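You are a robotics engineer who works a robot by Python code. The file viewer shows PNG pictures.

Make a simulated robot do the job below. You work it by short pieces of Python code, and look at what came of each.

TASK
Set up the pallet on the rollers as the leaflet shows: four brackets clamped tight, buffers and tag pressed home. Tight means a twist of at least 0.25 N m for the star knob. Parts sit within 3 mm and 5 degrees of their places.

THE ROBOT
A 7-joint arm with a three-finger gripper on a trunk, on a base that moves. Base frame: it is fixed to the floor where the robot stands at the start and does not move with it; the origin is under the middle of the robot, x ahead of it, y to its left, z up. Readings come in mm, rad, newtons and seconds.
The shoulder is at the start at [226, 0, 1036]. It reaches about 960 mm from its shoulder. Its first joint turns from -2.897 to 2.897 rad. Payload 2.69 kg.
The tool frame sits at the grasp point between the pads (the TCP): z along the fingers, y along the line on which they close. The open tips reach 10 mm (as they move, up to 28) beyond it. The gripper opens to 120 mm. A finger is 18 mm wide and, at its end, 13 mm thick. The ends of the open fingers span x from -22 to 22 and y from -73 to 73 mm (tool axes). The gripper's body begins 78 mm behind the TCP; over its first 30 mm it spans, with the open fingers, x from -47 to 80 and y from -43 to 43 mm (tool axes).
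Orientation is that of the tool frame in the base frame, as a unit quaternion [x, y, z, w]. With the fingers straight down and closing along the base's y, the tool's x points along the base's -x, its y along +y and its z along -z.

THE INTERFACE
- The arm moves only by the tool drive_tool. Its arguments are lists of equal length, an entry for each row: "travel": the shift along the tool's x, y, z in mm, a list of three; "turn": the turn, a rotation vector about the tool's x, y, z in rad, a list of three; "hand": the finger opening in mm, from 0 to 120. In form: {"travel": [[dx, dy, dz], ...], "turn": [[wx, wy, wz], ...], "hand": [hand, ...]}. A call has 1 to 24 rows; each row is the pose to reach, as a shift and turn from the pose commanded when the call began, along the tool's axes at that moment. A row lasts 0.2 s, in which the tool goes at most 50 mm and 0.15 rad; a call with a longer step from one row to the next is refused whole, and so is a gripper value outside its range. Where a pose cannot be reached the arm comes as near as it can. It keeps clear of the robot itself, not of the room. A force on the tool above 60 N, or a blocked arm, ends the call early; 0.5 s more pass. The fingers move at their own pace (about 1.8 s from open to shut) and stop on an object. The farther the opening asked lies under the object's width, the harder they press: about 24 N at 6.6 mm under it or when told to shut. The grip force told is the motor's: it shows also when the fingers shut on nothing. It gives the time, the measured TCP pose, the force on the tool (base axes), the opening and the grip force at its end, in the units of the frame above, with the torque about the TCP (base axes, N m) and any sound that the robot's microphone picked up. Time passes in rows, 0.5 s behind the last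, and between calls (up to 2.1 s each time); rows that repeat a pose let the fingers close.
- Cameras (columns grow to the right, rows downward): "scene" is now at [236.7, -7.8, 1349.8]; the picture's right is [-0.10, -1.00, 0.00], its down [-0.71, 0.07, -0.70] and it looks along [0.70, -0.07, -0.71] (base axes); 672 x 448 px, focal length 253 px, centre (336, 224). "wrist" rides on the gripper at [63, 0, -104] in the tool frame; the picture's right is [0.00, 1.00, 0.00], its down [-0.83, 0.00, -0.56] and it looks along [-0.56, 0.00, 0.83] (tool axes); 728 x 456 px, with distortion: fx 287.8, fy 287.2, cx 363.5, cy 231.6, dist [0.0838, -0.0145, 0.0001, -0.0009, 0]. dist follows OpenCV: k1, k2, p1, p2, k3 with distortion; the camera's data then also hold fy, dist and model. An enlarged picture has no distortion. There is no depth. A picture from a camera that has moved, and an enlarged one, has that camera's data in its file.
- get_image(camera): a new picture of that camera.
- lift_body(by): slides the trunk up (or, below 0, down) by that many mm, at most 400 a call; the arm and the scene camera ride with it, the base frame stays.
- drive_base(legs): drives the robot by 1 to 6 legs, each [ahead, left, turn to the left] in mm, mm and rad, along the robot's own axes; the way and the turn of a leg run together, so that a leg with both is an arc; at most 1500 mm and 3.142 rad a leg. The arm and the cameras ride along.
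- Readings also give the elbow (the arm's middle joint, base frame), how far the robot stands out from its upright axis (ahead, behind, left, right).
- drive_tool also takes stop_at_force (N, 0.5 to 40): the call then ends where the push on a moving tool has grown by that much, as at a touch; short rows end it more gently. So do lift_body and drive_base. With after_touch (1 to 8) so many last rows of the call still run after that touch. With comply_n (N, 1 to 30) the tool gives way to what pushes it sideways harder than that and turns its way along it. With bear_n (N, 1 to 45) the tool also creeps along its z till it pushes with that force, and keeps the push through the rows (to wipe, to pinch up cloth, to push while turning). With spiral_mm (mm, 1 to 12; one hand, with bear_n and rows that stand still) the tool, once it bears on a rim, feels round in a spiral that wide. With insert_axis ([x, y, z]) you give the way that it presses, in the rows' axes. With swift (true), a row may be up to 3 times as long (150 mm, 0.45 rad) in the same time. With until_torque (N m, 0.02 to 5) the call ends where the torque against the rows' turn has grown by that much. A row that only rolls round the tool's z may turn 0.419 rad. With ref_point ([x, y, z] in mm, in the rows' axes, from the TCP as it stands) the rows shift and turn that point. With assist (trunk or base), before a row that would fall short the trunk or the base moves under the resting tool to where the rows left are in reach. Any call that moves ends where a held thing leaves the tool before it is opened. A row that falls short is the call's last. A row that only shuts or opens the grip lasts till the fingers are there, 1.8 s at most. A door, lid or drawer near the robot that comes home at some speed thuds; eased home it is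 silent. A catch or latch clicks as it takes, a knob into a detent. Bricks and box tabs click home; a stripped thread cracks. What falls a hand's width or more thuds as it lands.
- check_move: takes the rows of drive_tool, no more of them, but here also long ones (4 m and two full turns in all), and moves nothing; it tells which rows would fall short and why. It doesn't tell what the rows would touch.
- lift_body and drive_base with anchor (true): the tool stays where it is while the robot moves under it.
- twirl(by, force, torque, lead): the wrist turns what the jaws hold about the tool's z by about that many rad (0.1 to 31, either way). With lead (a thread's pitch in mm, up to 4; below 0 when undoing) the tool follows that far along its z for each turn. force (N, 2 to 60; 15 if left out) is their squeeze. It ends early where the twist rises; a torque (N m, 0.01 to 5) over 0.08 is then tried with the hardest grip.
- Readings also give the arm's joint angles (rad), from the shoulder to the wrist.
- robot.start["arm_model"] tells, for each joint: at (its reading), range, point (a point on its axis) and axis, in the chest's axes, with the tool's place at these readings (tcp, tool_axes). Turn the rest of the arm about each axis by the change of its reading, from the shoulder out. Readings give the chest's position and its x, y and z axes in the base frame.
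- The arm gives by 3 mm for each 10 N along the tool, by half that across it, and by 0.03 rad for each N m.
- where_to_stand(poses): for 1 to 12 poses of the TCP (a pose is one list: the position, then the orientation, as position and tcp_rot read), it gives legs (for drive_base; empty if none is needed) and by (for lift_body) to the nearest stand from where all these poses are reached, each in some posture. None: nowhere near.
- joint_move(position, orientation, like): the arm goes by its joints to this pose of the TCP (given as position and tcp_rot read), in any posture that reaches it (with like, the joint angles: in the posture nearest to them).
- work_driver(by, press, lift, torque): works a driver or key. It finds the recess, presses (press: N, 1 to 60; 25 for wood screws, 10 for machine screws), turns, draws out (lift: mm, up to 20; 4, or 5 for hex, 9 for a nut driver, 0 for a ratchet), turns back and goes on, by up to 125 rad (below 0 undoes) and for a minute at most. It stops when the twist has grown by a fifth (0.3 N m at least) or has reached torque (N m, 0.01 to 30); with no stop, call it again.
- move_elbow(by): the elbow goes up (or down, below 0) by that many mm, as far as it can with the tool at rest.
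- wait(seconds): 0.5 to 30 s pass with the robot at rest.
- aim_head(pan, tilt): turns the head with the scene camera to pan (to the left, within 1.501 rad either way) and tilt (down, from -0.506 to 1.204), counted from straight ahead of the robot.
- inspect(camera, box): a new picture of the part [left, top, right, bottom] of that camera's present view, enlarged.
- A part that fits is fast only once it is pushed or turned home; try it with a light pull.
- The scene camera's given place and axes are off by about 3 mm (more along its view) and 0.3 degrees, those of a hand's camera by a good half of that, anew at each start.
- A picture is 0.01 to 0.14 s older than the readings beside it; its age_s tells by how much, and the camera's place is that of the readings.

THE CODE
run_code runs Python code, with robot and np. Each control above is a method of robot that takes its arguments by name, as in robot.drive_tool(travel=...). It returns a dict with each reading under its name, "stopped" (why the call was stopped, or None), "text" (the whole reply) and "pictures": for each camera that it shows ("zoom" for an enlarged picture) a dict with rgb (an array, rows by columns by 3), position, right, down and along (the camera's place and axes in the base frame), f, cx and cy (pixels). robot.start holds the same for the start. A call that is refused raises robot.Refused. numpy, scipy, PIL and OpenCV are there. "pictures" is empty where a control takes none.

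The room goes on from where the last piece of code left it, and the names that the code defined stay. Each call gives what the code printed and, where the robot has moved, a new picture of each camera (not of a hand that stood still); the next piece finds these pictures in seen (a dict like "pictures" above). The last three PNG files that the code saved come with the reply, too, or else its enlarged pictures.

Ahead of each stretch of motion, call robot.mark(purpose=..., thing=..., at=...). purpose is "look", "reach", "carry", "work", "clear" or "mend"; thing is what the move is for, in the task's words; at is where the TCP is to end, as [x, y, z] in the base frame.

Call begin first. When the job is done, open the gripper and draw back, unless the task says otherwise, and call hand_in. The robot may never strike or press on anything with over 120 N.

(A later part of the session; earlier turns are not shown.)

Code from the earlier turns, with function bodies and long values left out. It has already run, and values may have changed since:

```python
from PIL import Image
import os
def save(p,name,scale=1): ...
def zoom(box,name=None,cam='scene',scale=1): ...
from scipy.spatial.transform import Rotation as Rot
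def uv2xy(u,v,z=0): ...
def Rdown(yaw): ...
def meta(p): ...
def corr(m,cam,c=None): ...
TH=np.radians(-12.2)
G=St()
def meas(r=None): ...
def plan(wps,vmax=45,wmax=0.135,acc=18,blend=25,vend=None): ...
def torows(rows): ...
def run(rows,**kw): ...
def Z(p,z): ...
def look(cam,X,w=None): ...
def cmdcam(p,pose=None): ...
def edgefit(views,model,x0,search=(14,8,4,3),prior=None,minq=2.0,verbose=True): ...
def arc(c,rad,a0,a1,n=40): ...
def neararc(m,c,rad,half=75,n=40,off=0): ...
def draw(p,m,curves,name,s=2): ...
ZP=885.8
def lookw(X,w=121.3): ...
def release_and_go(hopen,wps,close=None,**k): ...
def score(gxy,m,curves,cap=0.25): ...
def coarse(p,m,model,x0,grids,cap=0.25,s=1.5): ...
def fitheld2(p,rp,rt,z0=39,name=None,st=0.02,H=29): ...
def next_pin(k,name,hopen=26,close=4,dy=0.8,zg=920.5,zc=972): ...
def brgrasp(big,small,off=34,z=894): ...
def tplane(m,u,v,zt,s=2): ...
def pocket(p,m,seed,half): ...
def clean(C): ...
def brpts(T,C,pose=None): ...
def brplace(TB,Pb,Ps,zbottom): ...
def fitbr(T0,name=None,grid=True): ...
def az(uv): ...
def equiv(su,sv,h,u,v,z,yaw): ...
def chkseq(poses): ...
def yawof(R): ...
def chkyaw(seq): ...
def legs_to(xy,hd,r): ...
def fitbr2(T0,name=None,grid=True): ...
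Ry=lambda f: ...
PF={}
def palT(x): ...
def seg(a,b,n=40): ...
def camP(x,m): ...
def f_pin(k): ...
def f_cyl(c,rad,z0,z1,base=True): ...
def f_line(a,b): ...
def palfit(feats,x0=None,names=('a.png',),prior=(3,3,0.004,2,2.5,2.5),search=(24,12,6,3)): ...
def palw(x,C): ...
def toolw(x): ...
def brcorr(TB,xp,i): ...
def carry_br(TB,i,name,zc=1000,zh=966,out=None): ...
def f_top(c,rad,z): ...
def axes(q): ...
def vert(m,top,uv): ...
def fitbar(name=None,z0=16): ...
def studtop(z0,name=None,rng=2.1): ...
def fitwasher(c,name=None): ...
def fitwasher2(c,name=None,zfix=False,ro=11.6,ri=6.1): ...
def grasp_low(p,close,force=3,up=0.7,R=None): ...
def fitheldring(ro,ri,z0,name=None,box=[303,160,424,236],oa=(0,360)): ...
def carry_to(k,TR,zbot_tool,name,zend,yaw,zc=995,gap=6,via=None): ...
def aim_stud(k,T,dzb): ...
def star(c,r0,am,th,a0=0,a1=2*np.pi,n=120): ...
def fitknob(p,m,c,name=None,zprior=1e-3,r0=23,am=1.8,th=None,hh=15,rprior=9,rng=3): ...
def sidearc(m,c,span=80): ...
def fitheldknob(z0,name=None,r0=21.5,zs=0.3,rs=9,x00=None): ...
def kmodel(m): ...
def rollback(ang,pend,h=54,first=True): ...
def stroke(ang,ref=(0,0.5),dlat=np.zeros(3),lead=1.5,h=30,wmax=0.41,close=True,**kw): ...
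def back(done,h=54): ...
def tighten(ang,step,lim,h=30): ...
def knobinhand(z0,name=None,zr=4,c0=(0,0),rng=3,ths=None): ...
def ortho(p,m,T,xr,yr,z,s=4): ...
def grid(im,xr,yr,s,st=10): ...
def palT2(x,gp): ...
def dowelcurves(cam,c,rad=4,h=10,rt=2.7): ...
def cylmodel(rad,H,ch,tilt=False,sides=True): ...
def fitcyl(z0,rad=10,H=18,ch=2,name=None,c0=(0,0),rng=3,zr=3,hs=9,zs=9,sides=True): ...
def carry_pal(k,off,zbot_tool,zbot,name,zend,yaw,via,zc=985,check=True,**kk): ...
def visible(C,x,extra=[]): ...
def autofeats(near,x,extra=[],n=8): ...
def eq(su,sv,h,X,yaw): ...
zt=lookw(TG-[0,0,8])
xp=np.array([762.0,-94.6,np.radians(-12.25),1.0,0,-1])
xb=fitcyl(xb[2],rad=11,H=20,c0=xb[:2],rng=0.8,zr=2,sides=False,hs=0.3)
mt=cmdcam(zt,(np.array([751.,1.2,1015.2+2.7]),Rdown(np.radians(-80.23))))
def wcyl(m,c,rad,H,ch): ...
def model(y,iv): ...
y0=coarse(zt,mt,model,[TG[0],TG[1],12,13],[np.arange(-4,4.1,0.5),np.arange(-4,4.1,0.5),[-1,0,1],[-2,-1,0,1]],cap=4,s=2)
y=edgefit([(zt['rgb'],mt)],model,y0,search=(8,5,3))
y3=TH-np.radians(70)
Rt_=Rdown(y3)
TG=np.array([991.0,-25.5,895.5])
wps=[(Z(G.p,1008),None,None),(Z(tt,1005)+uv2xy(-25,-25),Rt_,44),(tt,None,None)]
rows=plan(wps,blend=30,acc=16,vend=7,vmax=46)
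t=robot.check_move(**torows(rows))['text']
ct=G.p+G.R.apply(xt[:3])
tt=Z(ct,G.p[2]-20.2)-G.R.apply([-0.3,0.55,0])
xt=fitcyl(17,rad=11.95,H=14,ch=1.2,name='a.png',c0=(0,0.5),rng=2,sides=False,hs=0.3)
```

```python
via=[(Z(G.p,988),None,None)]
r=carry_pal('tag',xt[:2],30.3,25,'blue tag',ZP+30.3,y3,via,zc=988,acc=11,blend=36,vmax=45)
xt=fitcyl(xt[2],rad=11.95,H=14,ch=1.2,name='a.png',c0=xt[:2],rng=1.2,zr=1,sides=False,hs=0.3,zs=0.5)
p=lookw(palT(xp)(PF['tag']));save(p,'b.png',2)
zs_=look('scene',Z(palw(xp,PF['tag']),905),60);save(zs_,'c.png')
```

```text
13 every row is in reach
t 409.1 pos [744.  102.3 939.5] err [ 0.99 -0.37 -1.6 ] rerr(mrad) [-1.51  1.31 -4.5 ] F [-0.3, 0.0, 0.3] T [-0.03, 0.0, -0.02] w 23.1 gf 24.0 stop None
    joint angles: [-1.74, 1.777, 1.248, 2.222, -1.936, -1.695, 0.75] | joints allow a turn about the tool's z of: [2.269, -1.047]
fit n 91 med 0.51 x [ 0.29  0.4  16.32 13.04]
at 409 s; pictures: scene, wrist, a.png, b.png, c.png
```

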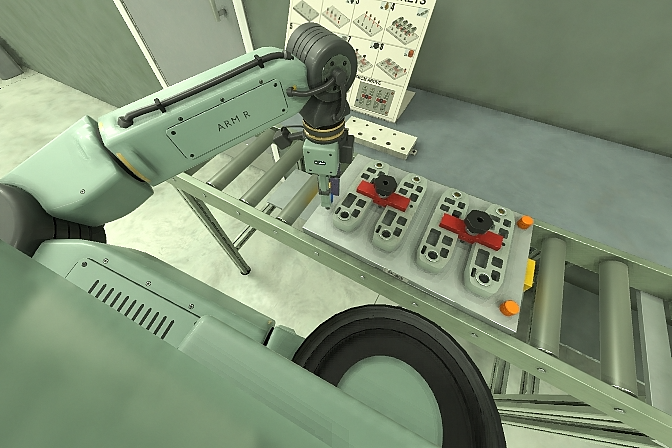

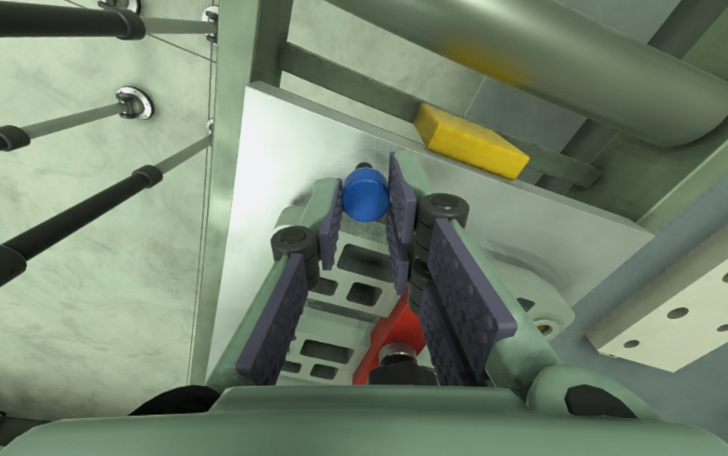

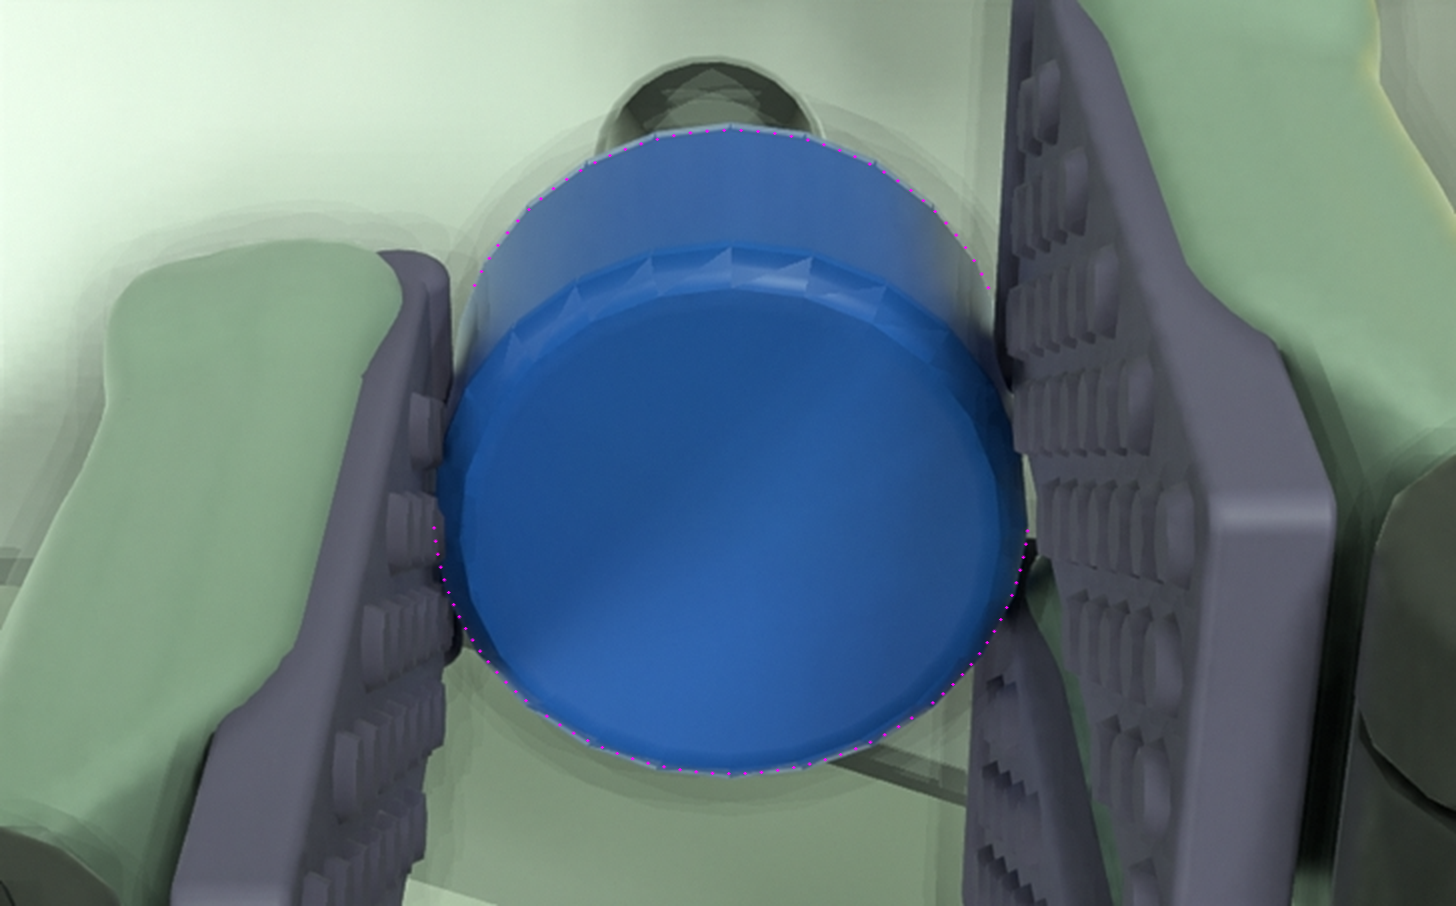

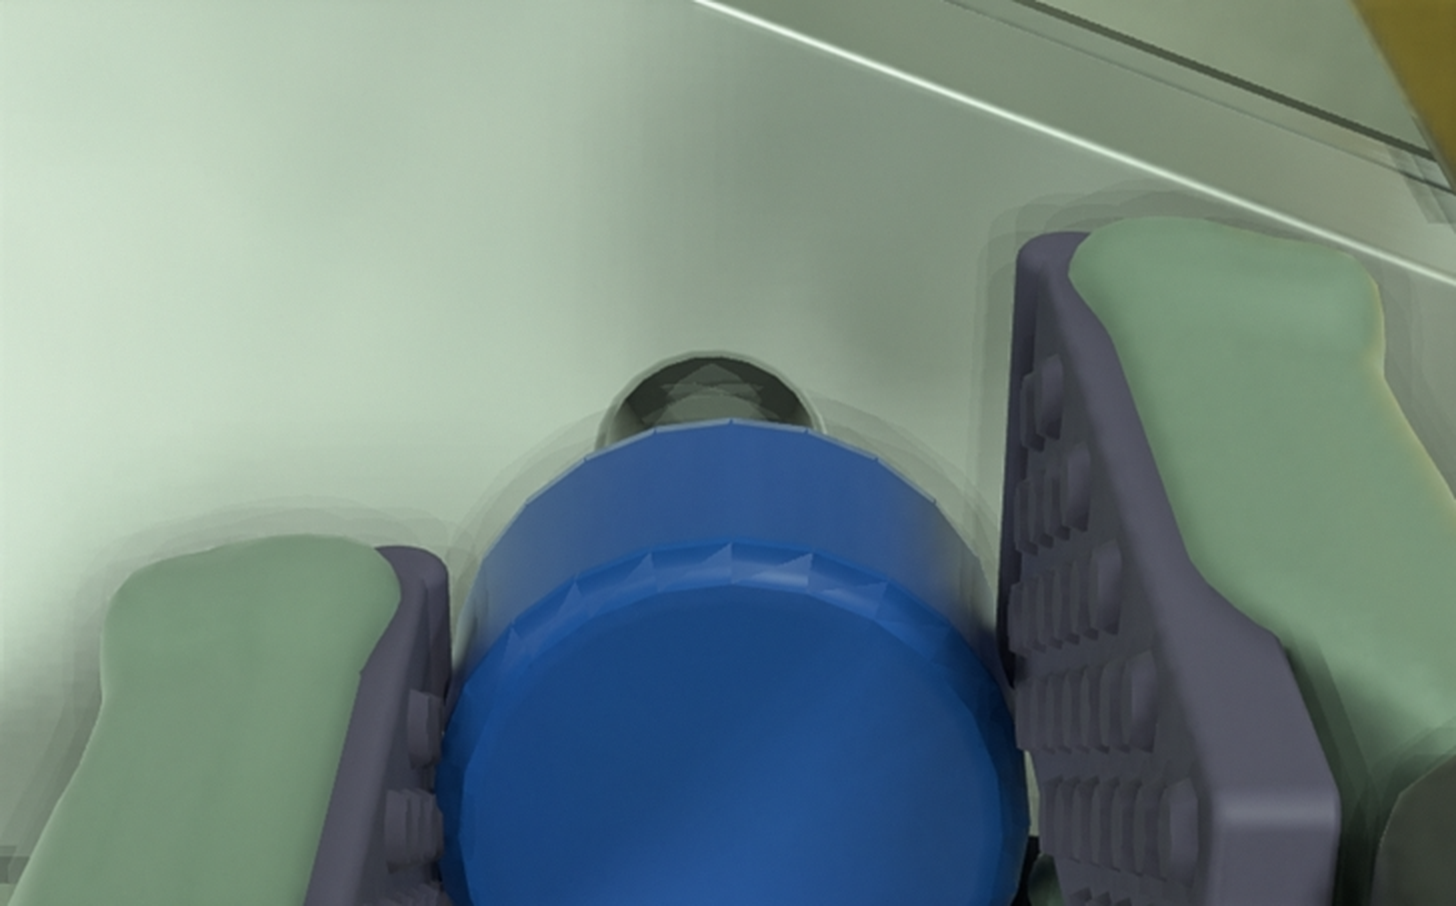

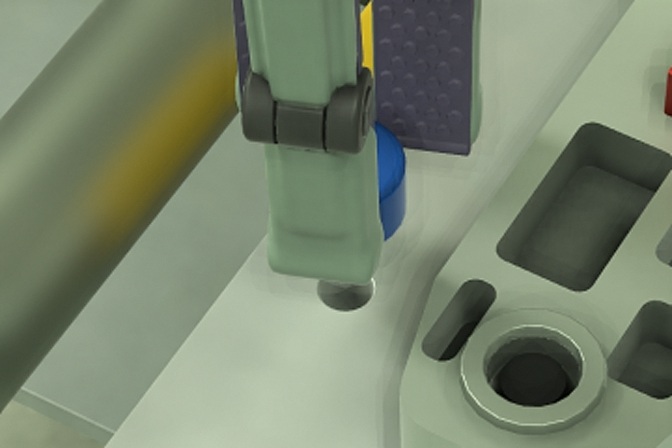

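```python
def f_holearc(c,rad,z,span=58): return (lambda cam:[neararc({'position':cam},c+[0,0,z],rad,span,40)]),c,121
Ftag=[f_line([-130,205,0],[-130,170,0]),f_line([-130,160,0],[-130,100,0]),f_line([-125,210,0],[-90,210,0]),f_line([-85,210,0],[-60,210,0]),f_line([40,210,0],[120,210,0]),f_line([130,205,0],[130,165,0])]
x=palfit(Ftag,xp+[-0.7,0.4,0,-0.5,0,0],search=(16,10,6,3),prior=(4,4,0.006,4,4,4),names=('c.png',))
p=lookw(palT(x)(PF['tag']));m=cmdcam(p);cam=camP(x,m)
def model(y,iv): return [(palT(x)(neararc({'position':cam},np.array([y[0],y[1],0]),5.5,62,50)),0)]
y=edgefit([(p['rgb'],m)],model,PF['tag'][:2],search=(14,8,4,3));draw(p,m,model(y,0),'b.png',2)
hb=brpts((xt[:3],Rot.identity()),np.array([[0,0,14.]]),toolw(x))[0];S=palw(x,PF['tag']);S2_=palw(x,np.r_[y,0]);print(hb,S,S-hb,S2_-hb)
pk=lookw(Z(palw(xp,PF['S1']),938));save(pk,'a.png')
```

```text
fit n 246 med 0.23 x [761.83 -94.86  -0.21   0.21  -0.41  -2.36]
pallet [761.83 -94.86] -12.112478237357665 dz 0.20559584598333497 tilt [-0.41 -2.36]
fit n 48 med 0.37 x [-60.19 188.97]
[743.44 103.   910.99] [742.7  102.65 885.8 ] [ -0.74  -0.34 -25.19] [ -0.81  -0.47 -25.19]
at 409 s; pictures: c.png, b.png, a.png
```

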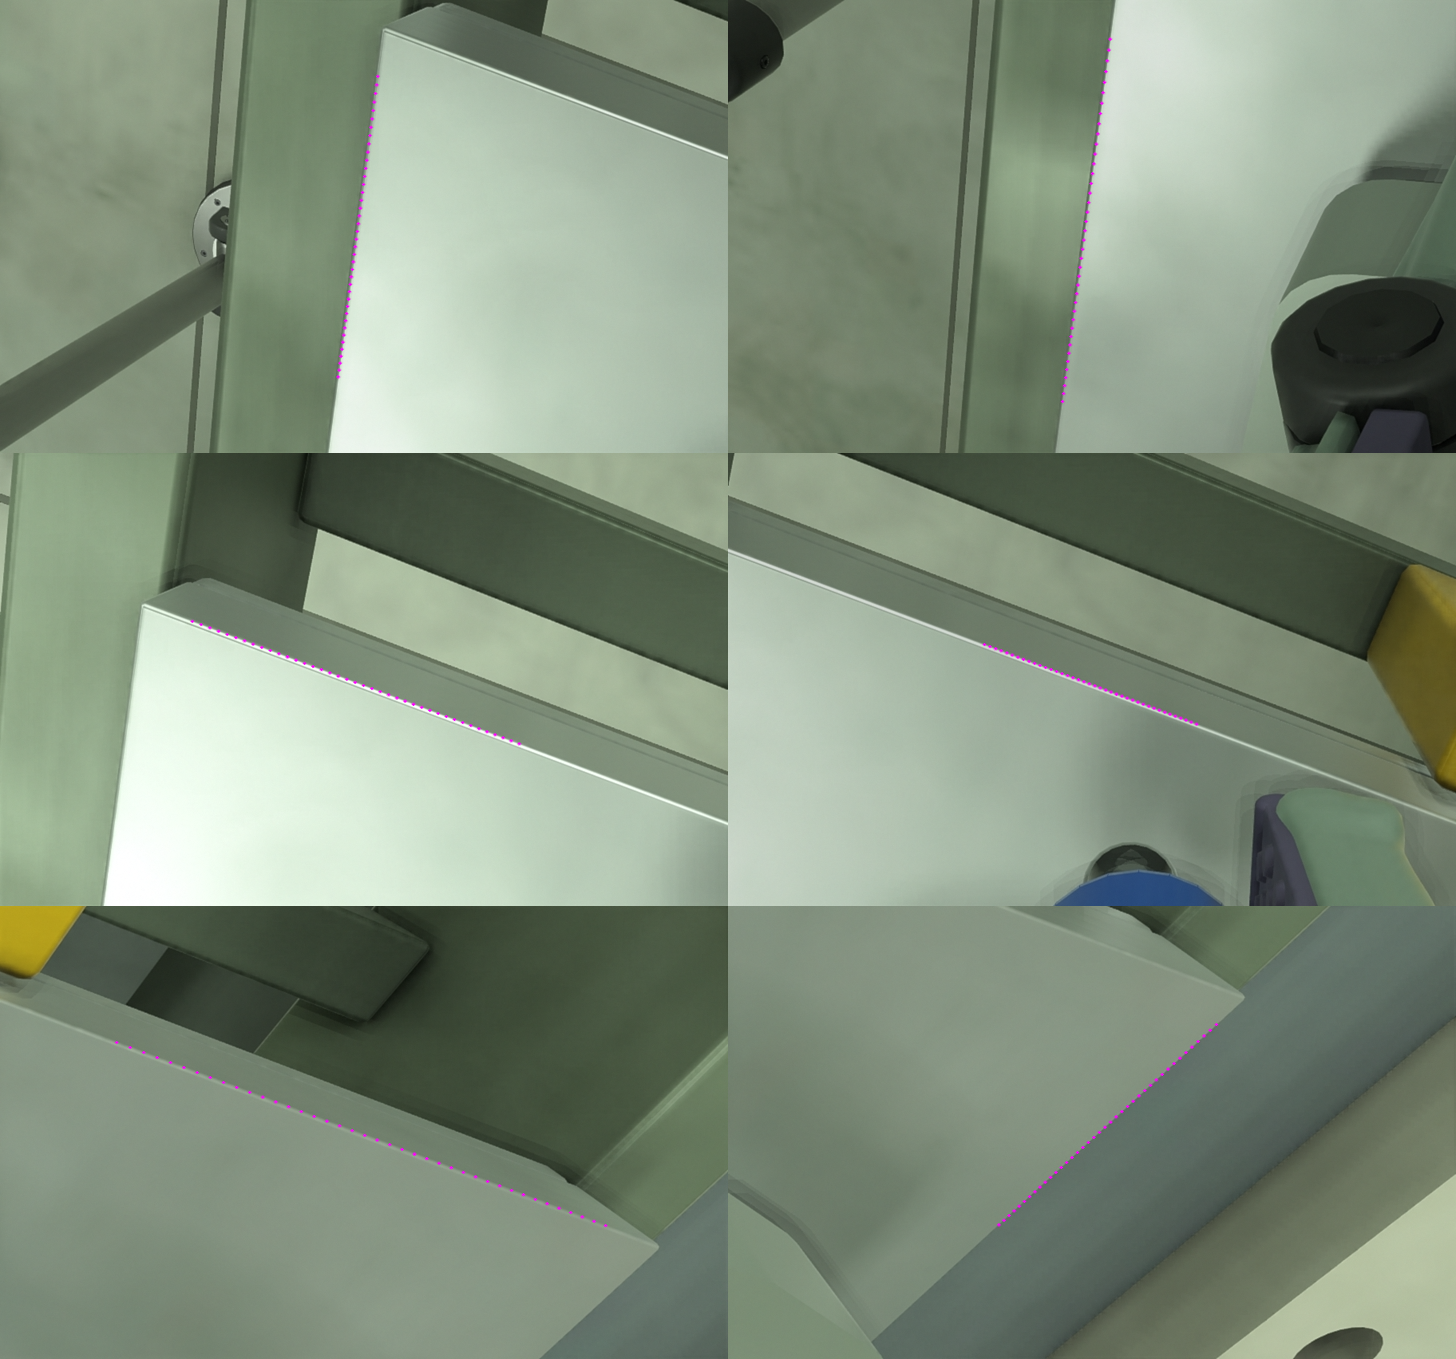

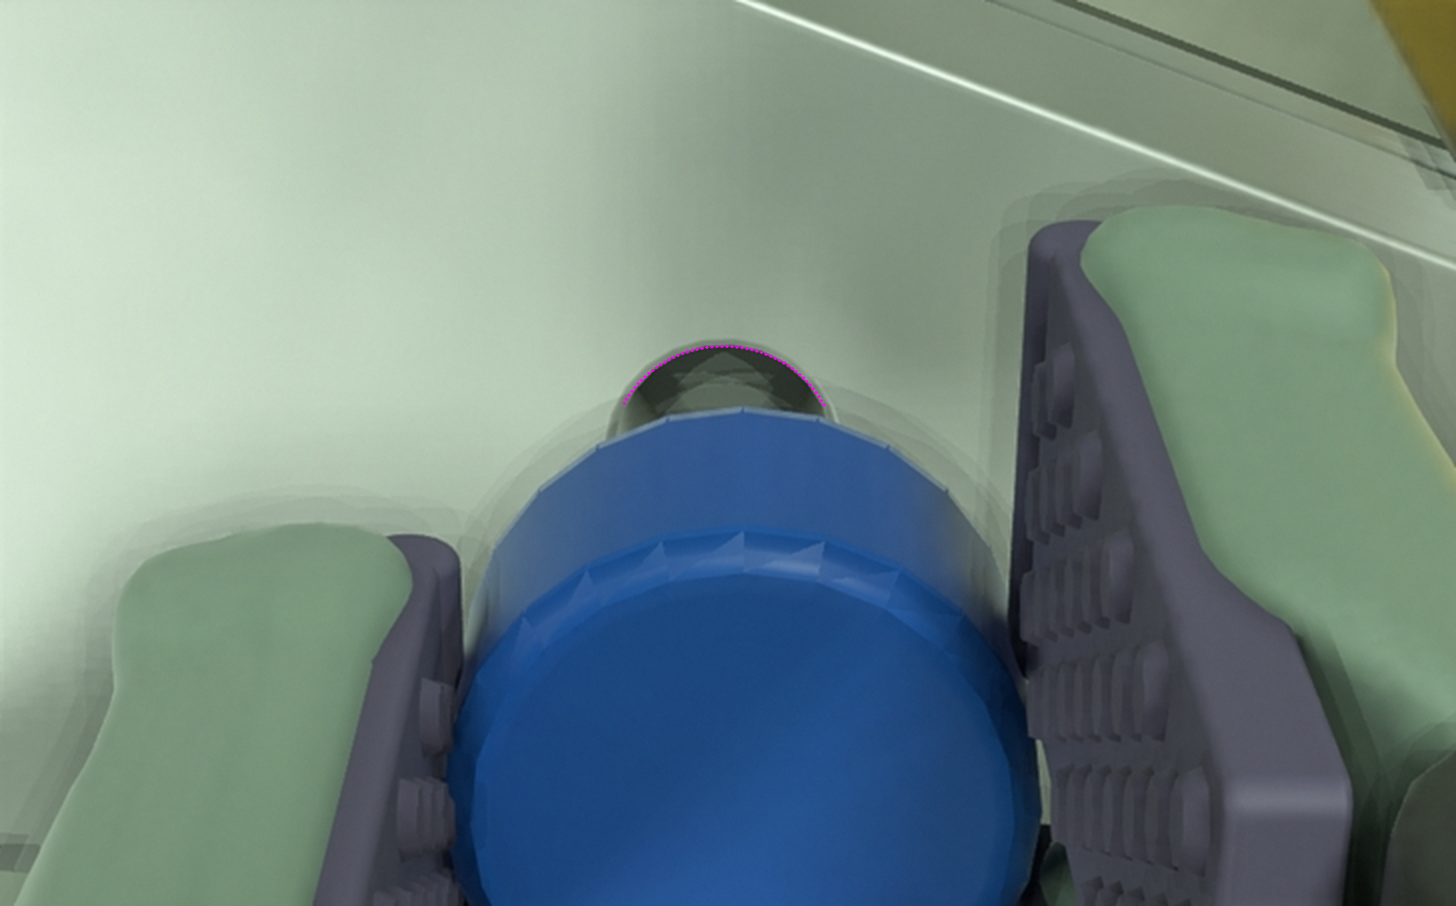

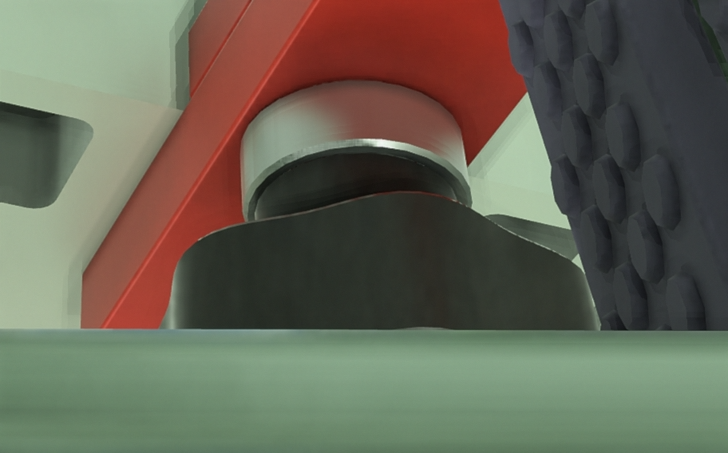

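```python
z0=G.p[2];dd=np.array([-0.6,-0.3,0])
robot.mark(purpose='work',thing='blue tag',at=list(G.p+dd-[0,0,25]))
rows=[(G.p+dd-[0,0,z],G.R,G.h) for z in (2.5,6,9.5,12,14,16,18.5,21,23.5,25.5,27,28.5,28.5)]
e0=meas()[0]-G.p
r=run(rows,stop_at_force=15)
if r['stopped']: G.p[2]=meas()[0][2]-e0[2]
print('went down',z0-G.p[2],meas()[0]-e0)
xt=fitcyl(xt[2],rad=11.95,H=14,ch=1.2,name='a.png',c0=xt[:2],rng=1.2,zr=2,sides=False,hs=0.1)
x1=x.copy();x1[3]+=(meas()[0]-e0-G.p)[2]
x=palfit(Ftag,x1,search=(16,10,6,3),prior=(4,4,0.006,4,4,4),names=('c.png',));os.remove('c.png')
hb=brpts((xt[:3],Rot.identity()),np.array([[0,0,14.]]),toolw(x))[0];S=palw(x,PF['tag']);print(hb,S,S-hb)
zs_=look('scene',Z(S,895),60);save(zs_,'b.png')
```

```text
t 411.8 pos [743.7 102.7 916.1] err [1.29 0.33 3.5 ] rerr(mrad) [-3.01  2.63 -4.5 ] F [1.7, -2.1, 7.4] T [-0.01, 0.17, -0.03] w 23.1 gf 23.8 stop None
    joint angles: [-1.745, 1.752, 1.304, 2.248, -1.887, -1.662, 0.749] | joints allow a turn about the tool's z of: [2.269, -1.396] | heard: snap
went down 28.5 [742.71 103.07 917.7 ]
fit n 97 med 0.48 x [ 0.03  0.4  16.39 13.98]
fit n 246 med 0.22 x [762.47 -95.14  -0.21   3.61  -2.96  -4.7 ]
pallet [762.47 -95.14] -12.122147202419491 dz 3.6082810003484687 tilt [-2.96 -4.7 ]
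[742.94 102.37 885.83] [743.37 102.38 885.8 ] [ 0.43  0.01 -0.03]
at 412 s; pictures: scene, wrist, a.png, b.png
```

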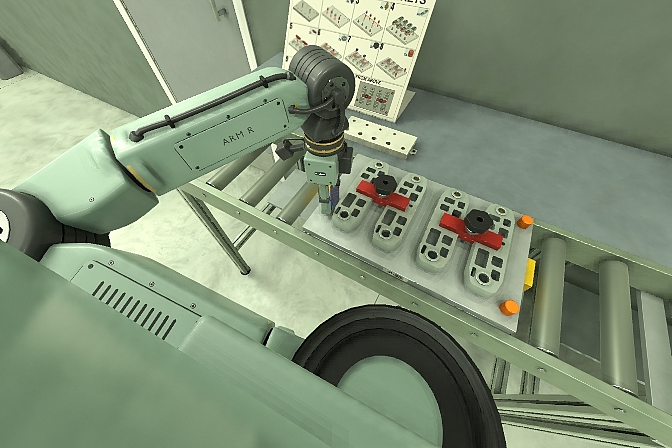

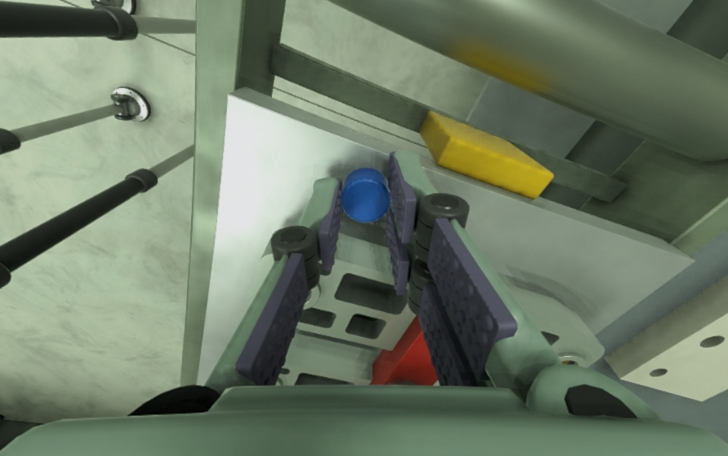

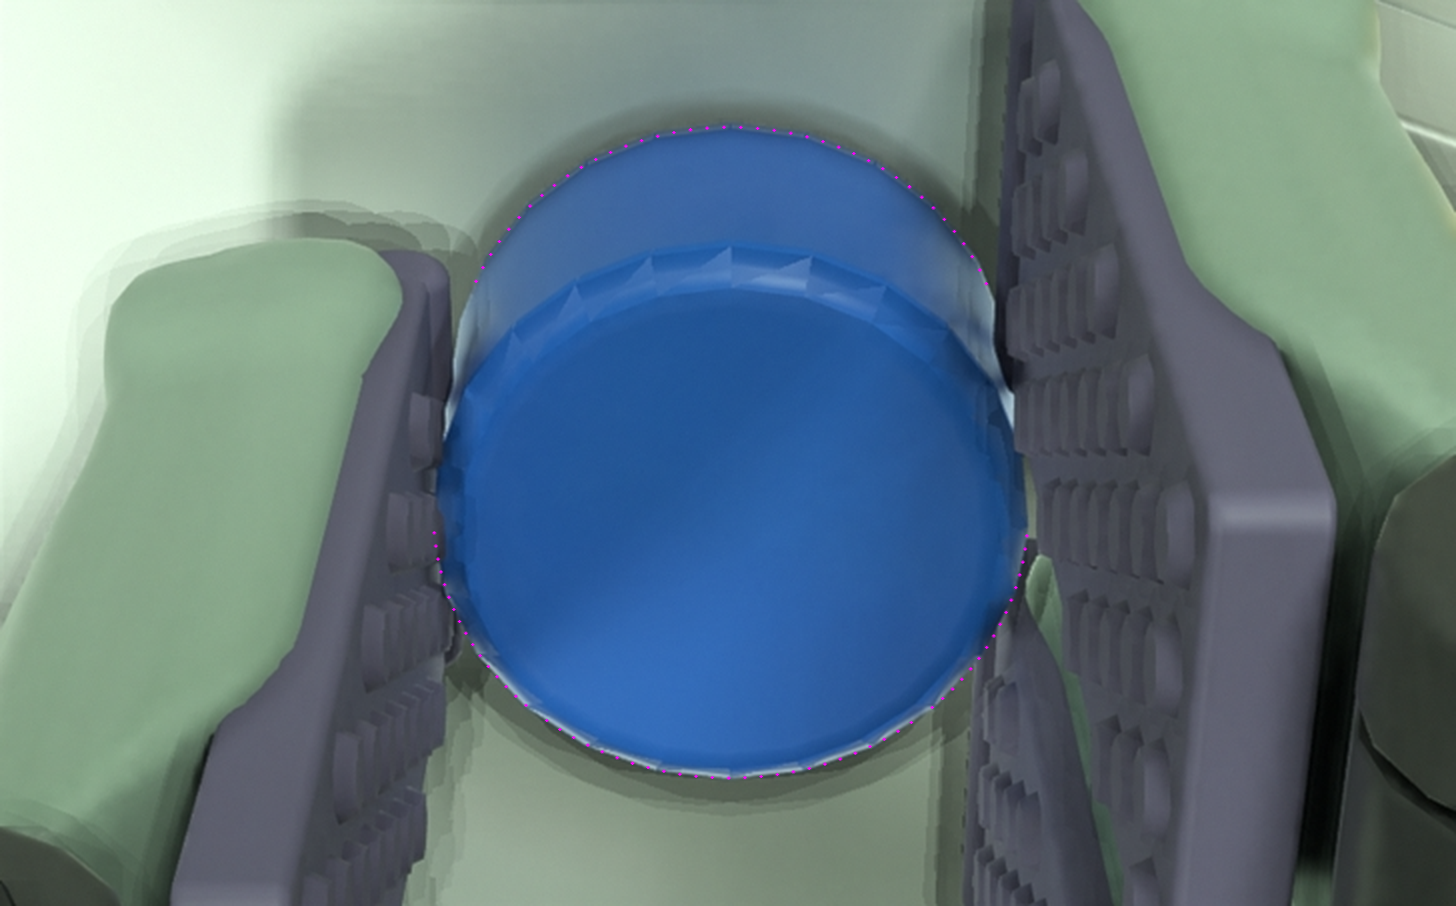

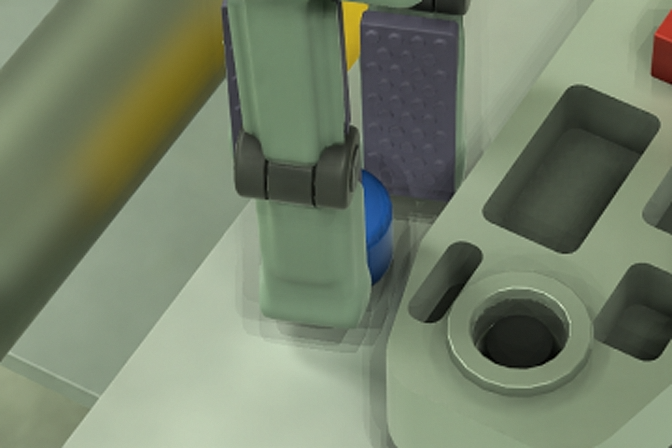

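```python
rows=[(G.p+[0.2,-0.2,z],G.R,G.h) for z in (2.2,3.6,4.5,4.5)]
r=run(rows)
xt=fitcyl(xt[2],rad=11.95,H=14,ch=1.2,c0=xt[:2],rng=1.2,zr=2,sides=False,hs=0.1)
x=palfit(Ftag,x-[0,0,0,4.5,0,0],search=(16,10,6,3),prior=(4,4,0.006,4,4,4),names=('c.png',));os.remove('c.png')
hb=brpts((xt[:3],Rot.identity()),np.array([[0,0,14.]]),toolw(x))[0];S=palw(x,PF['tag']);print(hb,S,S-hb)
zs_=look('scene',Z(S,895),60);save(zs_,'b.png')
```

```text
t 412.8 pos [743.8 102.9 916.1] err [ 1.19  0.73 -1.  ] rerr(mrad) [-4.71  6.77 -4.5 ] F [1.1, 0.1, -2.7] T [-0.06, 0.13, -0.03] w 23.1 gf 23.9 stop None
    joint angles: [-1.744, 1.752, 1.302, 2.246, -1.888, -1.665, 0.747] | joints allow a turn about the tool's z of: [2.269, -1.396]
fit n 95 med 0.54 x [ 0.07  0.4  16.3  13.98]
fit n 246 med 0.21 x [762.5  -95.37  -0.21  -0.88  -3.78  -1.03]
pallet [762.5  -95.37] -12.139338444250866 dz -0.8786009856336688 tilt [-3.78 -1.03]
[743.03 102.18 885.92] [743.46 102.15 885.8 ] [ 0.43 -0.03 -0.12]
at 413 s; pictures: scene, wrist, b.png
```

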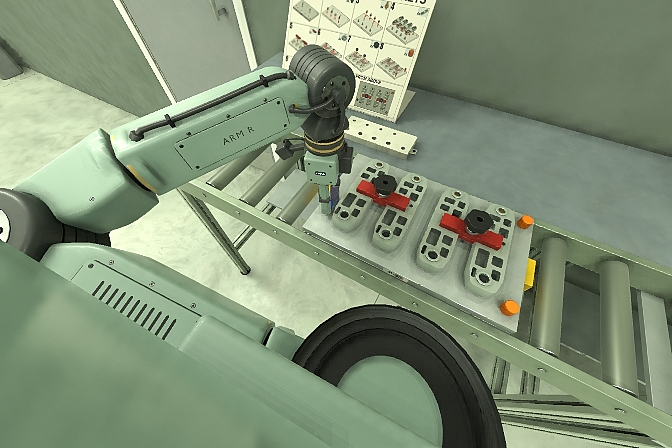

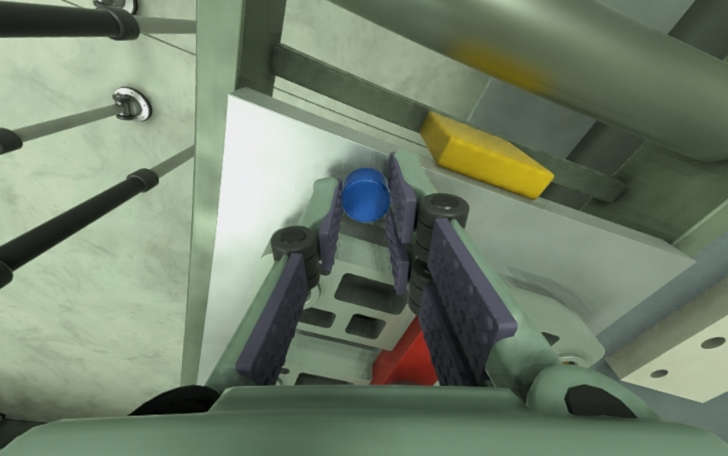

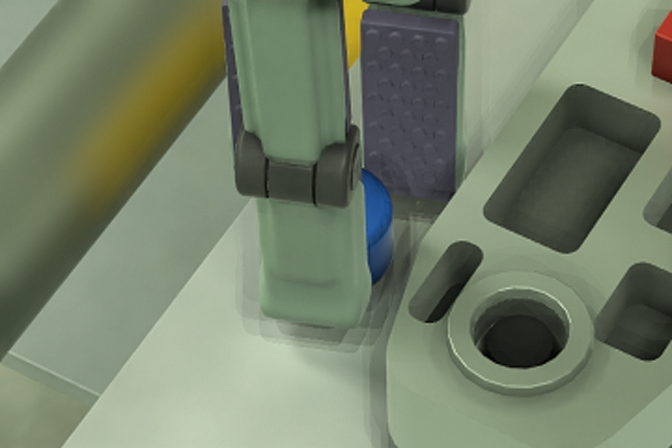

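```python
pe=uv2xy(705,320,1060)
wps=[(Z(G.p,965),None,34),(pe,None,70)]
rows=plan(wps,blend=22,acc=14,vmax=42)
t=robot.check_move(**torows(rows))['text'];print(len(rows),t);assert t.startswith('every')
robot.mark(purpose='clear',thing='blue tag',at=list(pe))
r=release_and_go(33,wps,blend=22,acc=14,vmax=42)
z=zoom([295,130,555,340],'a.png',scale=2)
z=zoom([290,0,440,125],'b.png',scale=2)
```

```text
6 every row is in reach
t 415.2 pos [ 757.9  164.  1058.5] err [ 1.2   0.21 -1.5 ] rerr(mrad) [-8.46 -0.58 -6.01] F [-0.4, 0.0, 0.4] T [0.0, -0.02, -0.04] w 69.9 gf 0.1 stop None
    joint angles: [-1.751, 1.888, 1.075, 1.906, -2.066, -1.897, 0.969] | joints allow a turn about the tool's z of: [2.094, -0.175]
at 415 s; pictures: scene, wrist, a.png, b.png
```

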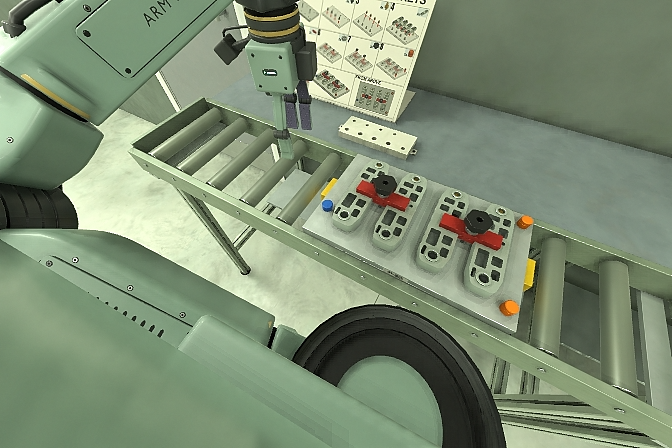

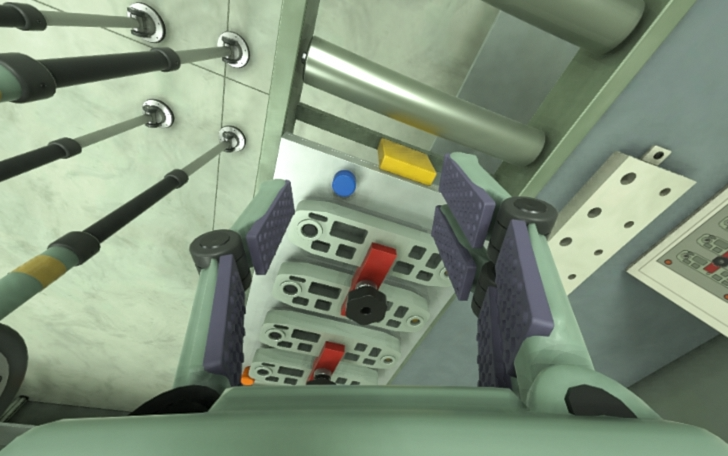

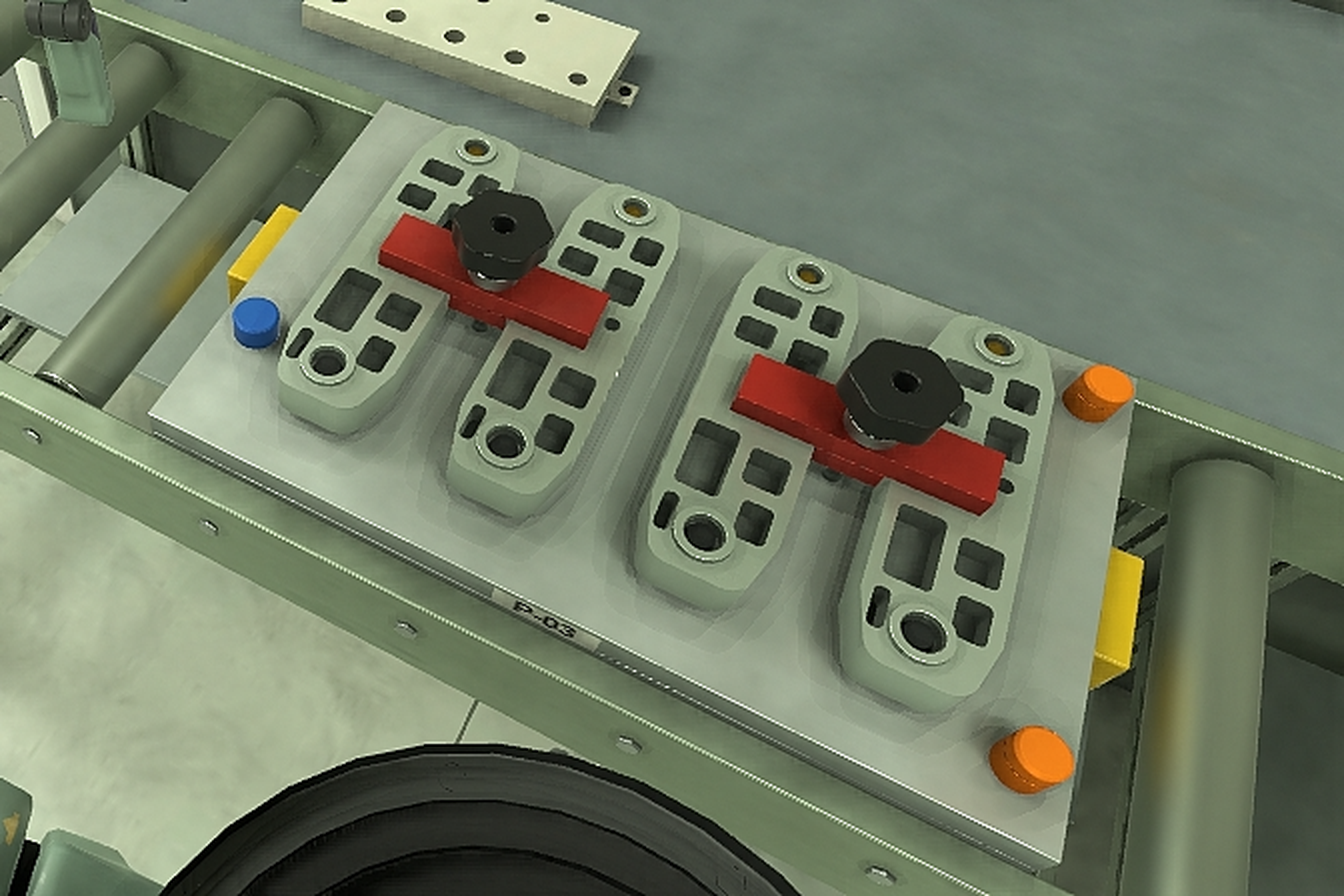

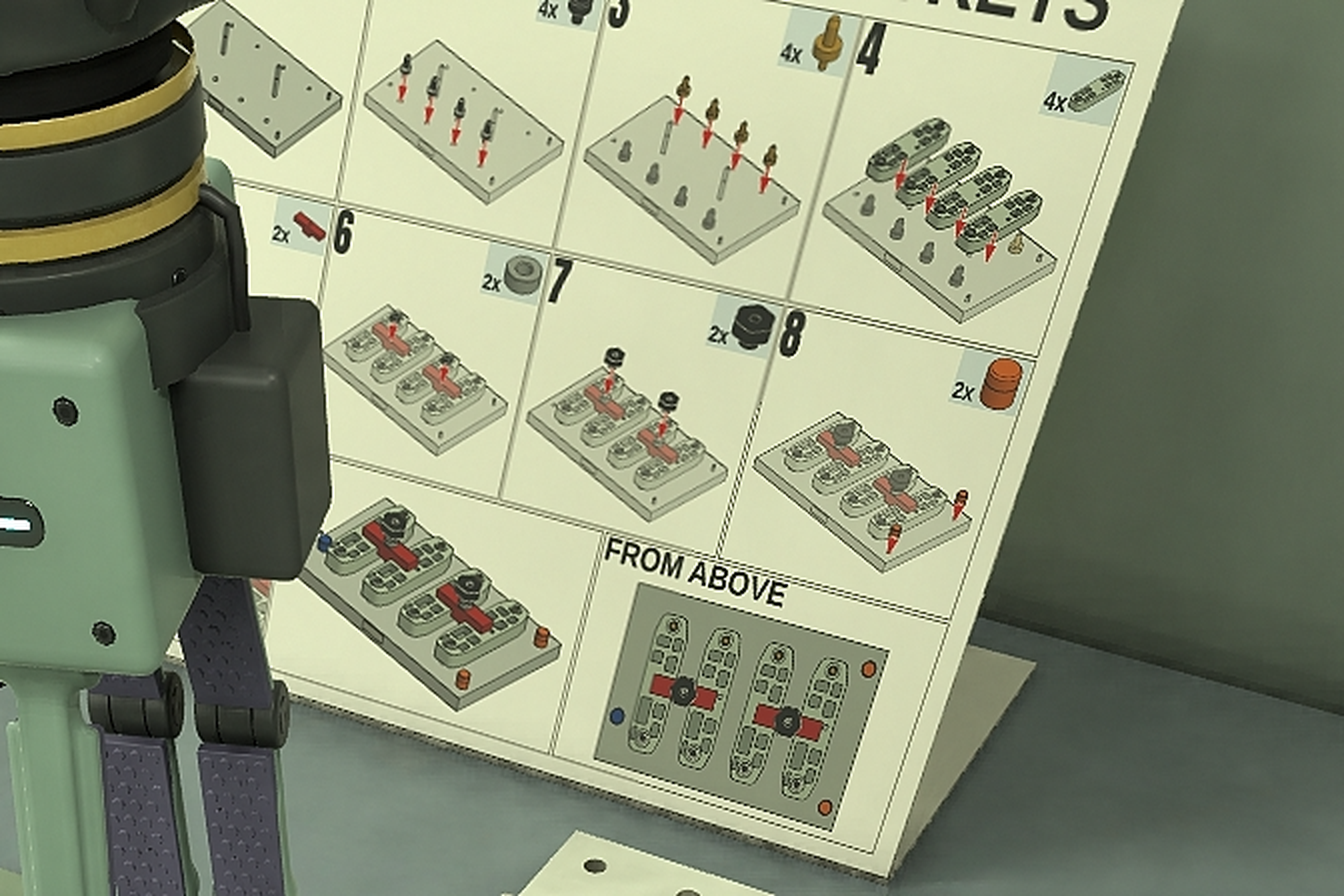

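```python
ims=[]
for k in ('S1','S2'):
    z=look('scene',palw(xp,PF[k]+[0,0,42]),75);m=corr(meta(z),'s')
    def model(y,iv):
        R=Rot.from_euler('z',y[2]/100);o=PF[k]+[y[0],y[1],42];w=y[3]
        return [(palw(xp,o+R.apply(seg(a_,b_,20))),0) for a_,b_ in [([w,48,0],[w,34,0]),([-w,48,0],[-w,5,0]),([-w,-15,0],[-w,-48,0]),([w,-42,0],[w,-49,0]),([-w+2,y[4],0],[w-2,y[4],0]),([-w+2,-y[4],0],[w-2,-y[4],0])]]
    y0=coarse(z,m,model,[0,0,0,14.5,52],[np.arange(-4,4.1,1),np.arange(-4,4.1,1),np.arange(-4,4.1,2),np.arange(-1,2.1,1),np.arange(-2,3.1,1)],cap=6,s=2)
    y=edgefit([(z['rgb'],m)],model,y0,search=(6,4,3),verbose=False);print(k,'offset',y[:2],'angle deg',np.degrees(y[2]/100),'half sizes',y[3:])
    draw(z,m,model(y,0),'t.png',1);ims.append(np.array(Image.open('t.png')))
for k,rad,H,ch in (('dB',11,20,2),('dF',11,20,2),('tag',11.95,14,1.2)):
    c=palw(xp,PF[k]+[0,0,H]);z=look('scene',c-[0,0,H/2],45);m=corr(meta(z),'s')
    def model(y,iv): return wcyl(m,np.array([y[0],y[1],c[2]]),rad,H,ch)
    y0=coarse(z,m,model,c[:2],[np.arange(-4,4.1,0.5),np.arange(-4,4.1,0.5)],cap=6,s=2)
    y=edgefit([(z['rgb'],m)],model,y0,search=(6,4,3),verbose=False);print(k,'offset',y-c[:2])
    draw(z,m,model(y,0),'t.png',1);ims.append(np.array(Image.open('t.png')))
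z=look('scene',palw(xp,[0,0,30]),200);ims.append(z['rgb']);os.remove('t.png')
Image.fromarray(np.vstack([np.hstack(ims[i:i+2]) for i in (0,2,4)])).save('a.png')
```

```text
S1 offset [ 0.37 -0.32] angle deg -0.005765839250259318 half sizes [14.07 54.8 ]
S2 offset [0.52 0.24] angle deg -0.47969991185250727 half sizes [13.96 54.87]
dB offset [ 1.05 -0.43]
dF offset [ 0.79 -0.33]
tag offset [ 0.06 -0.58]
at 415 s; pictures: a.png
```

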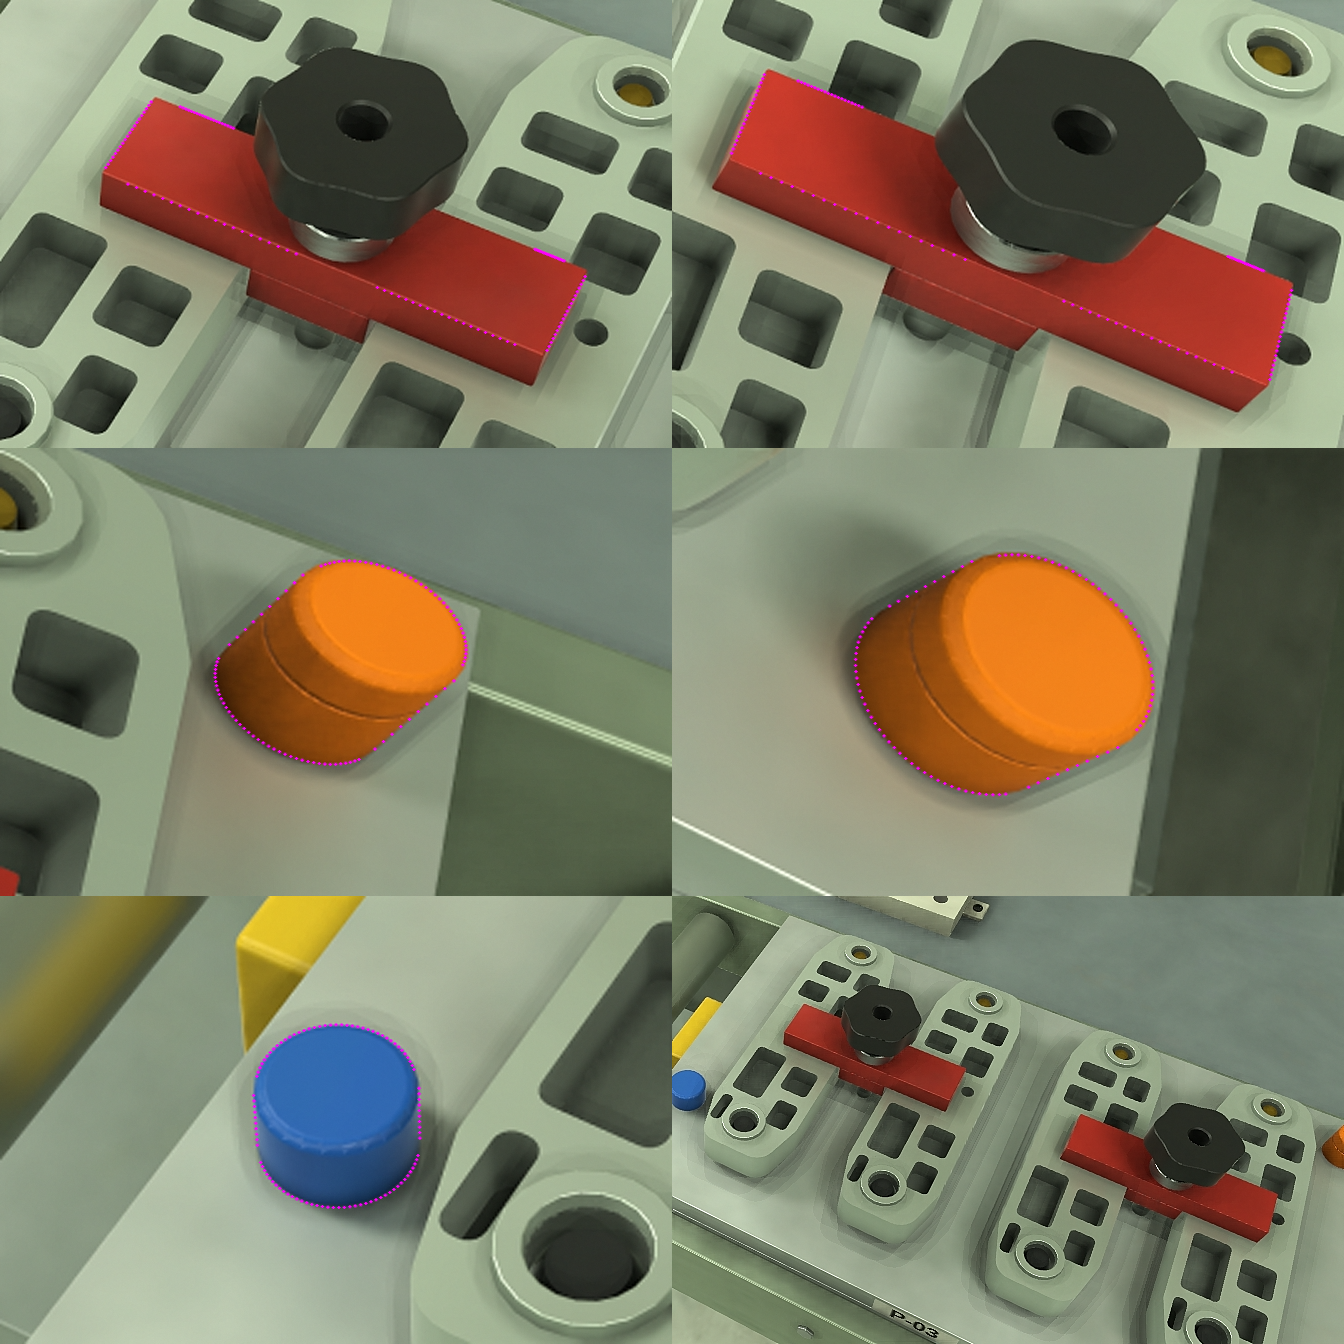

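Request:
hand_in()

```text
Handed in.
```

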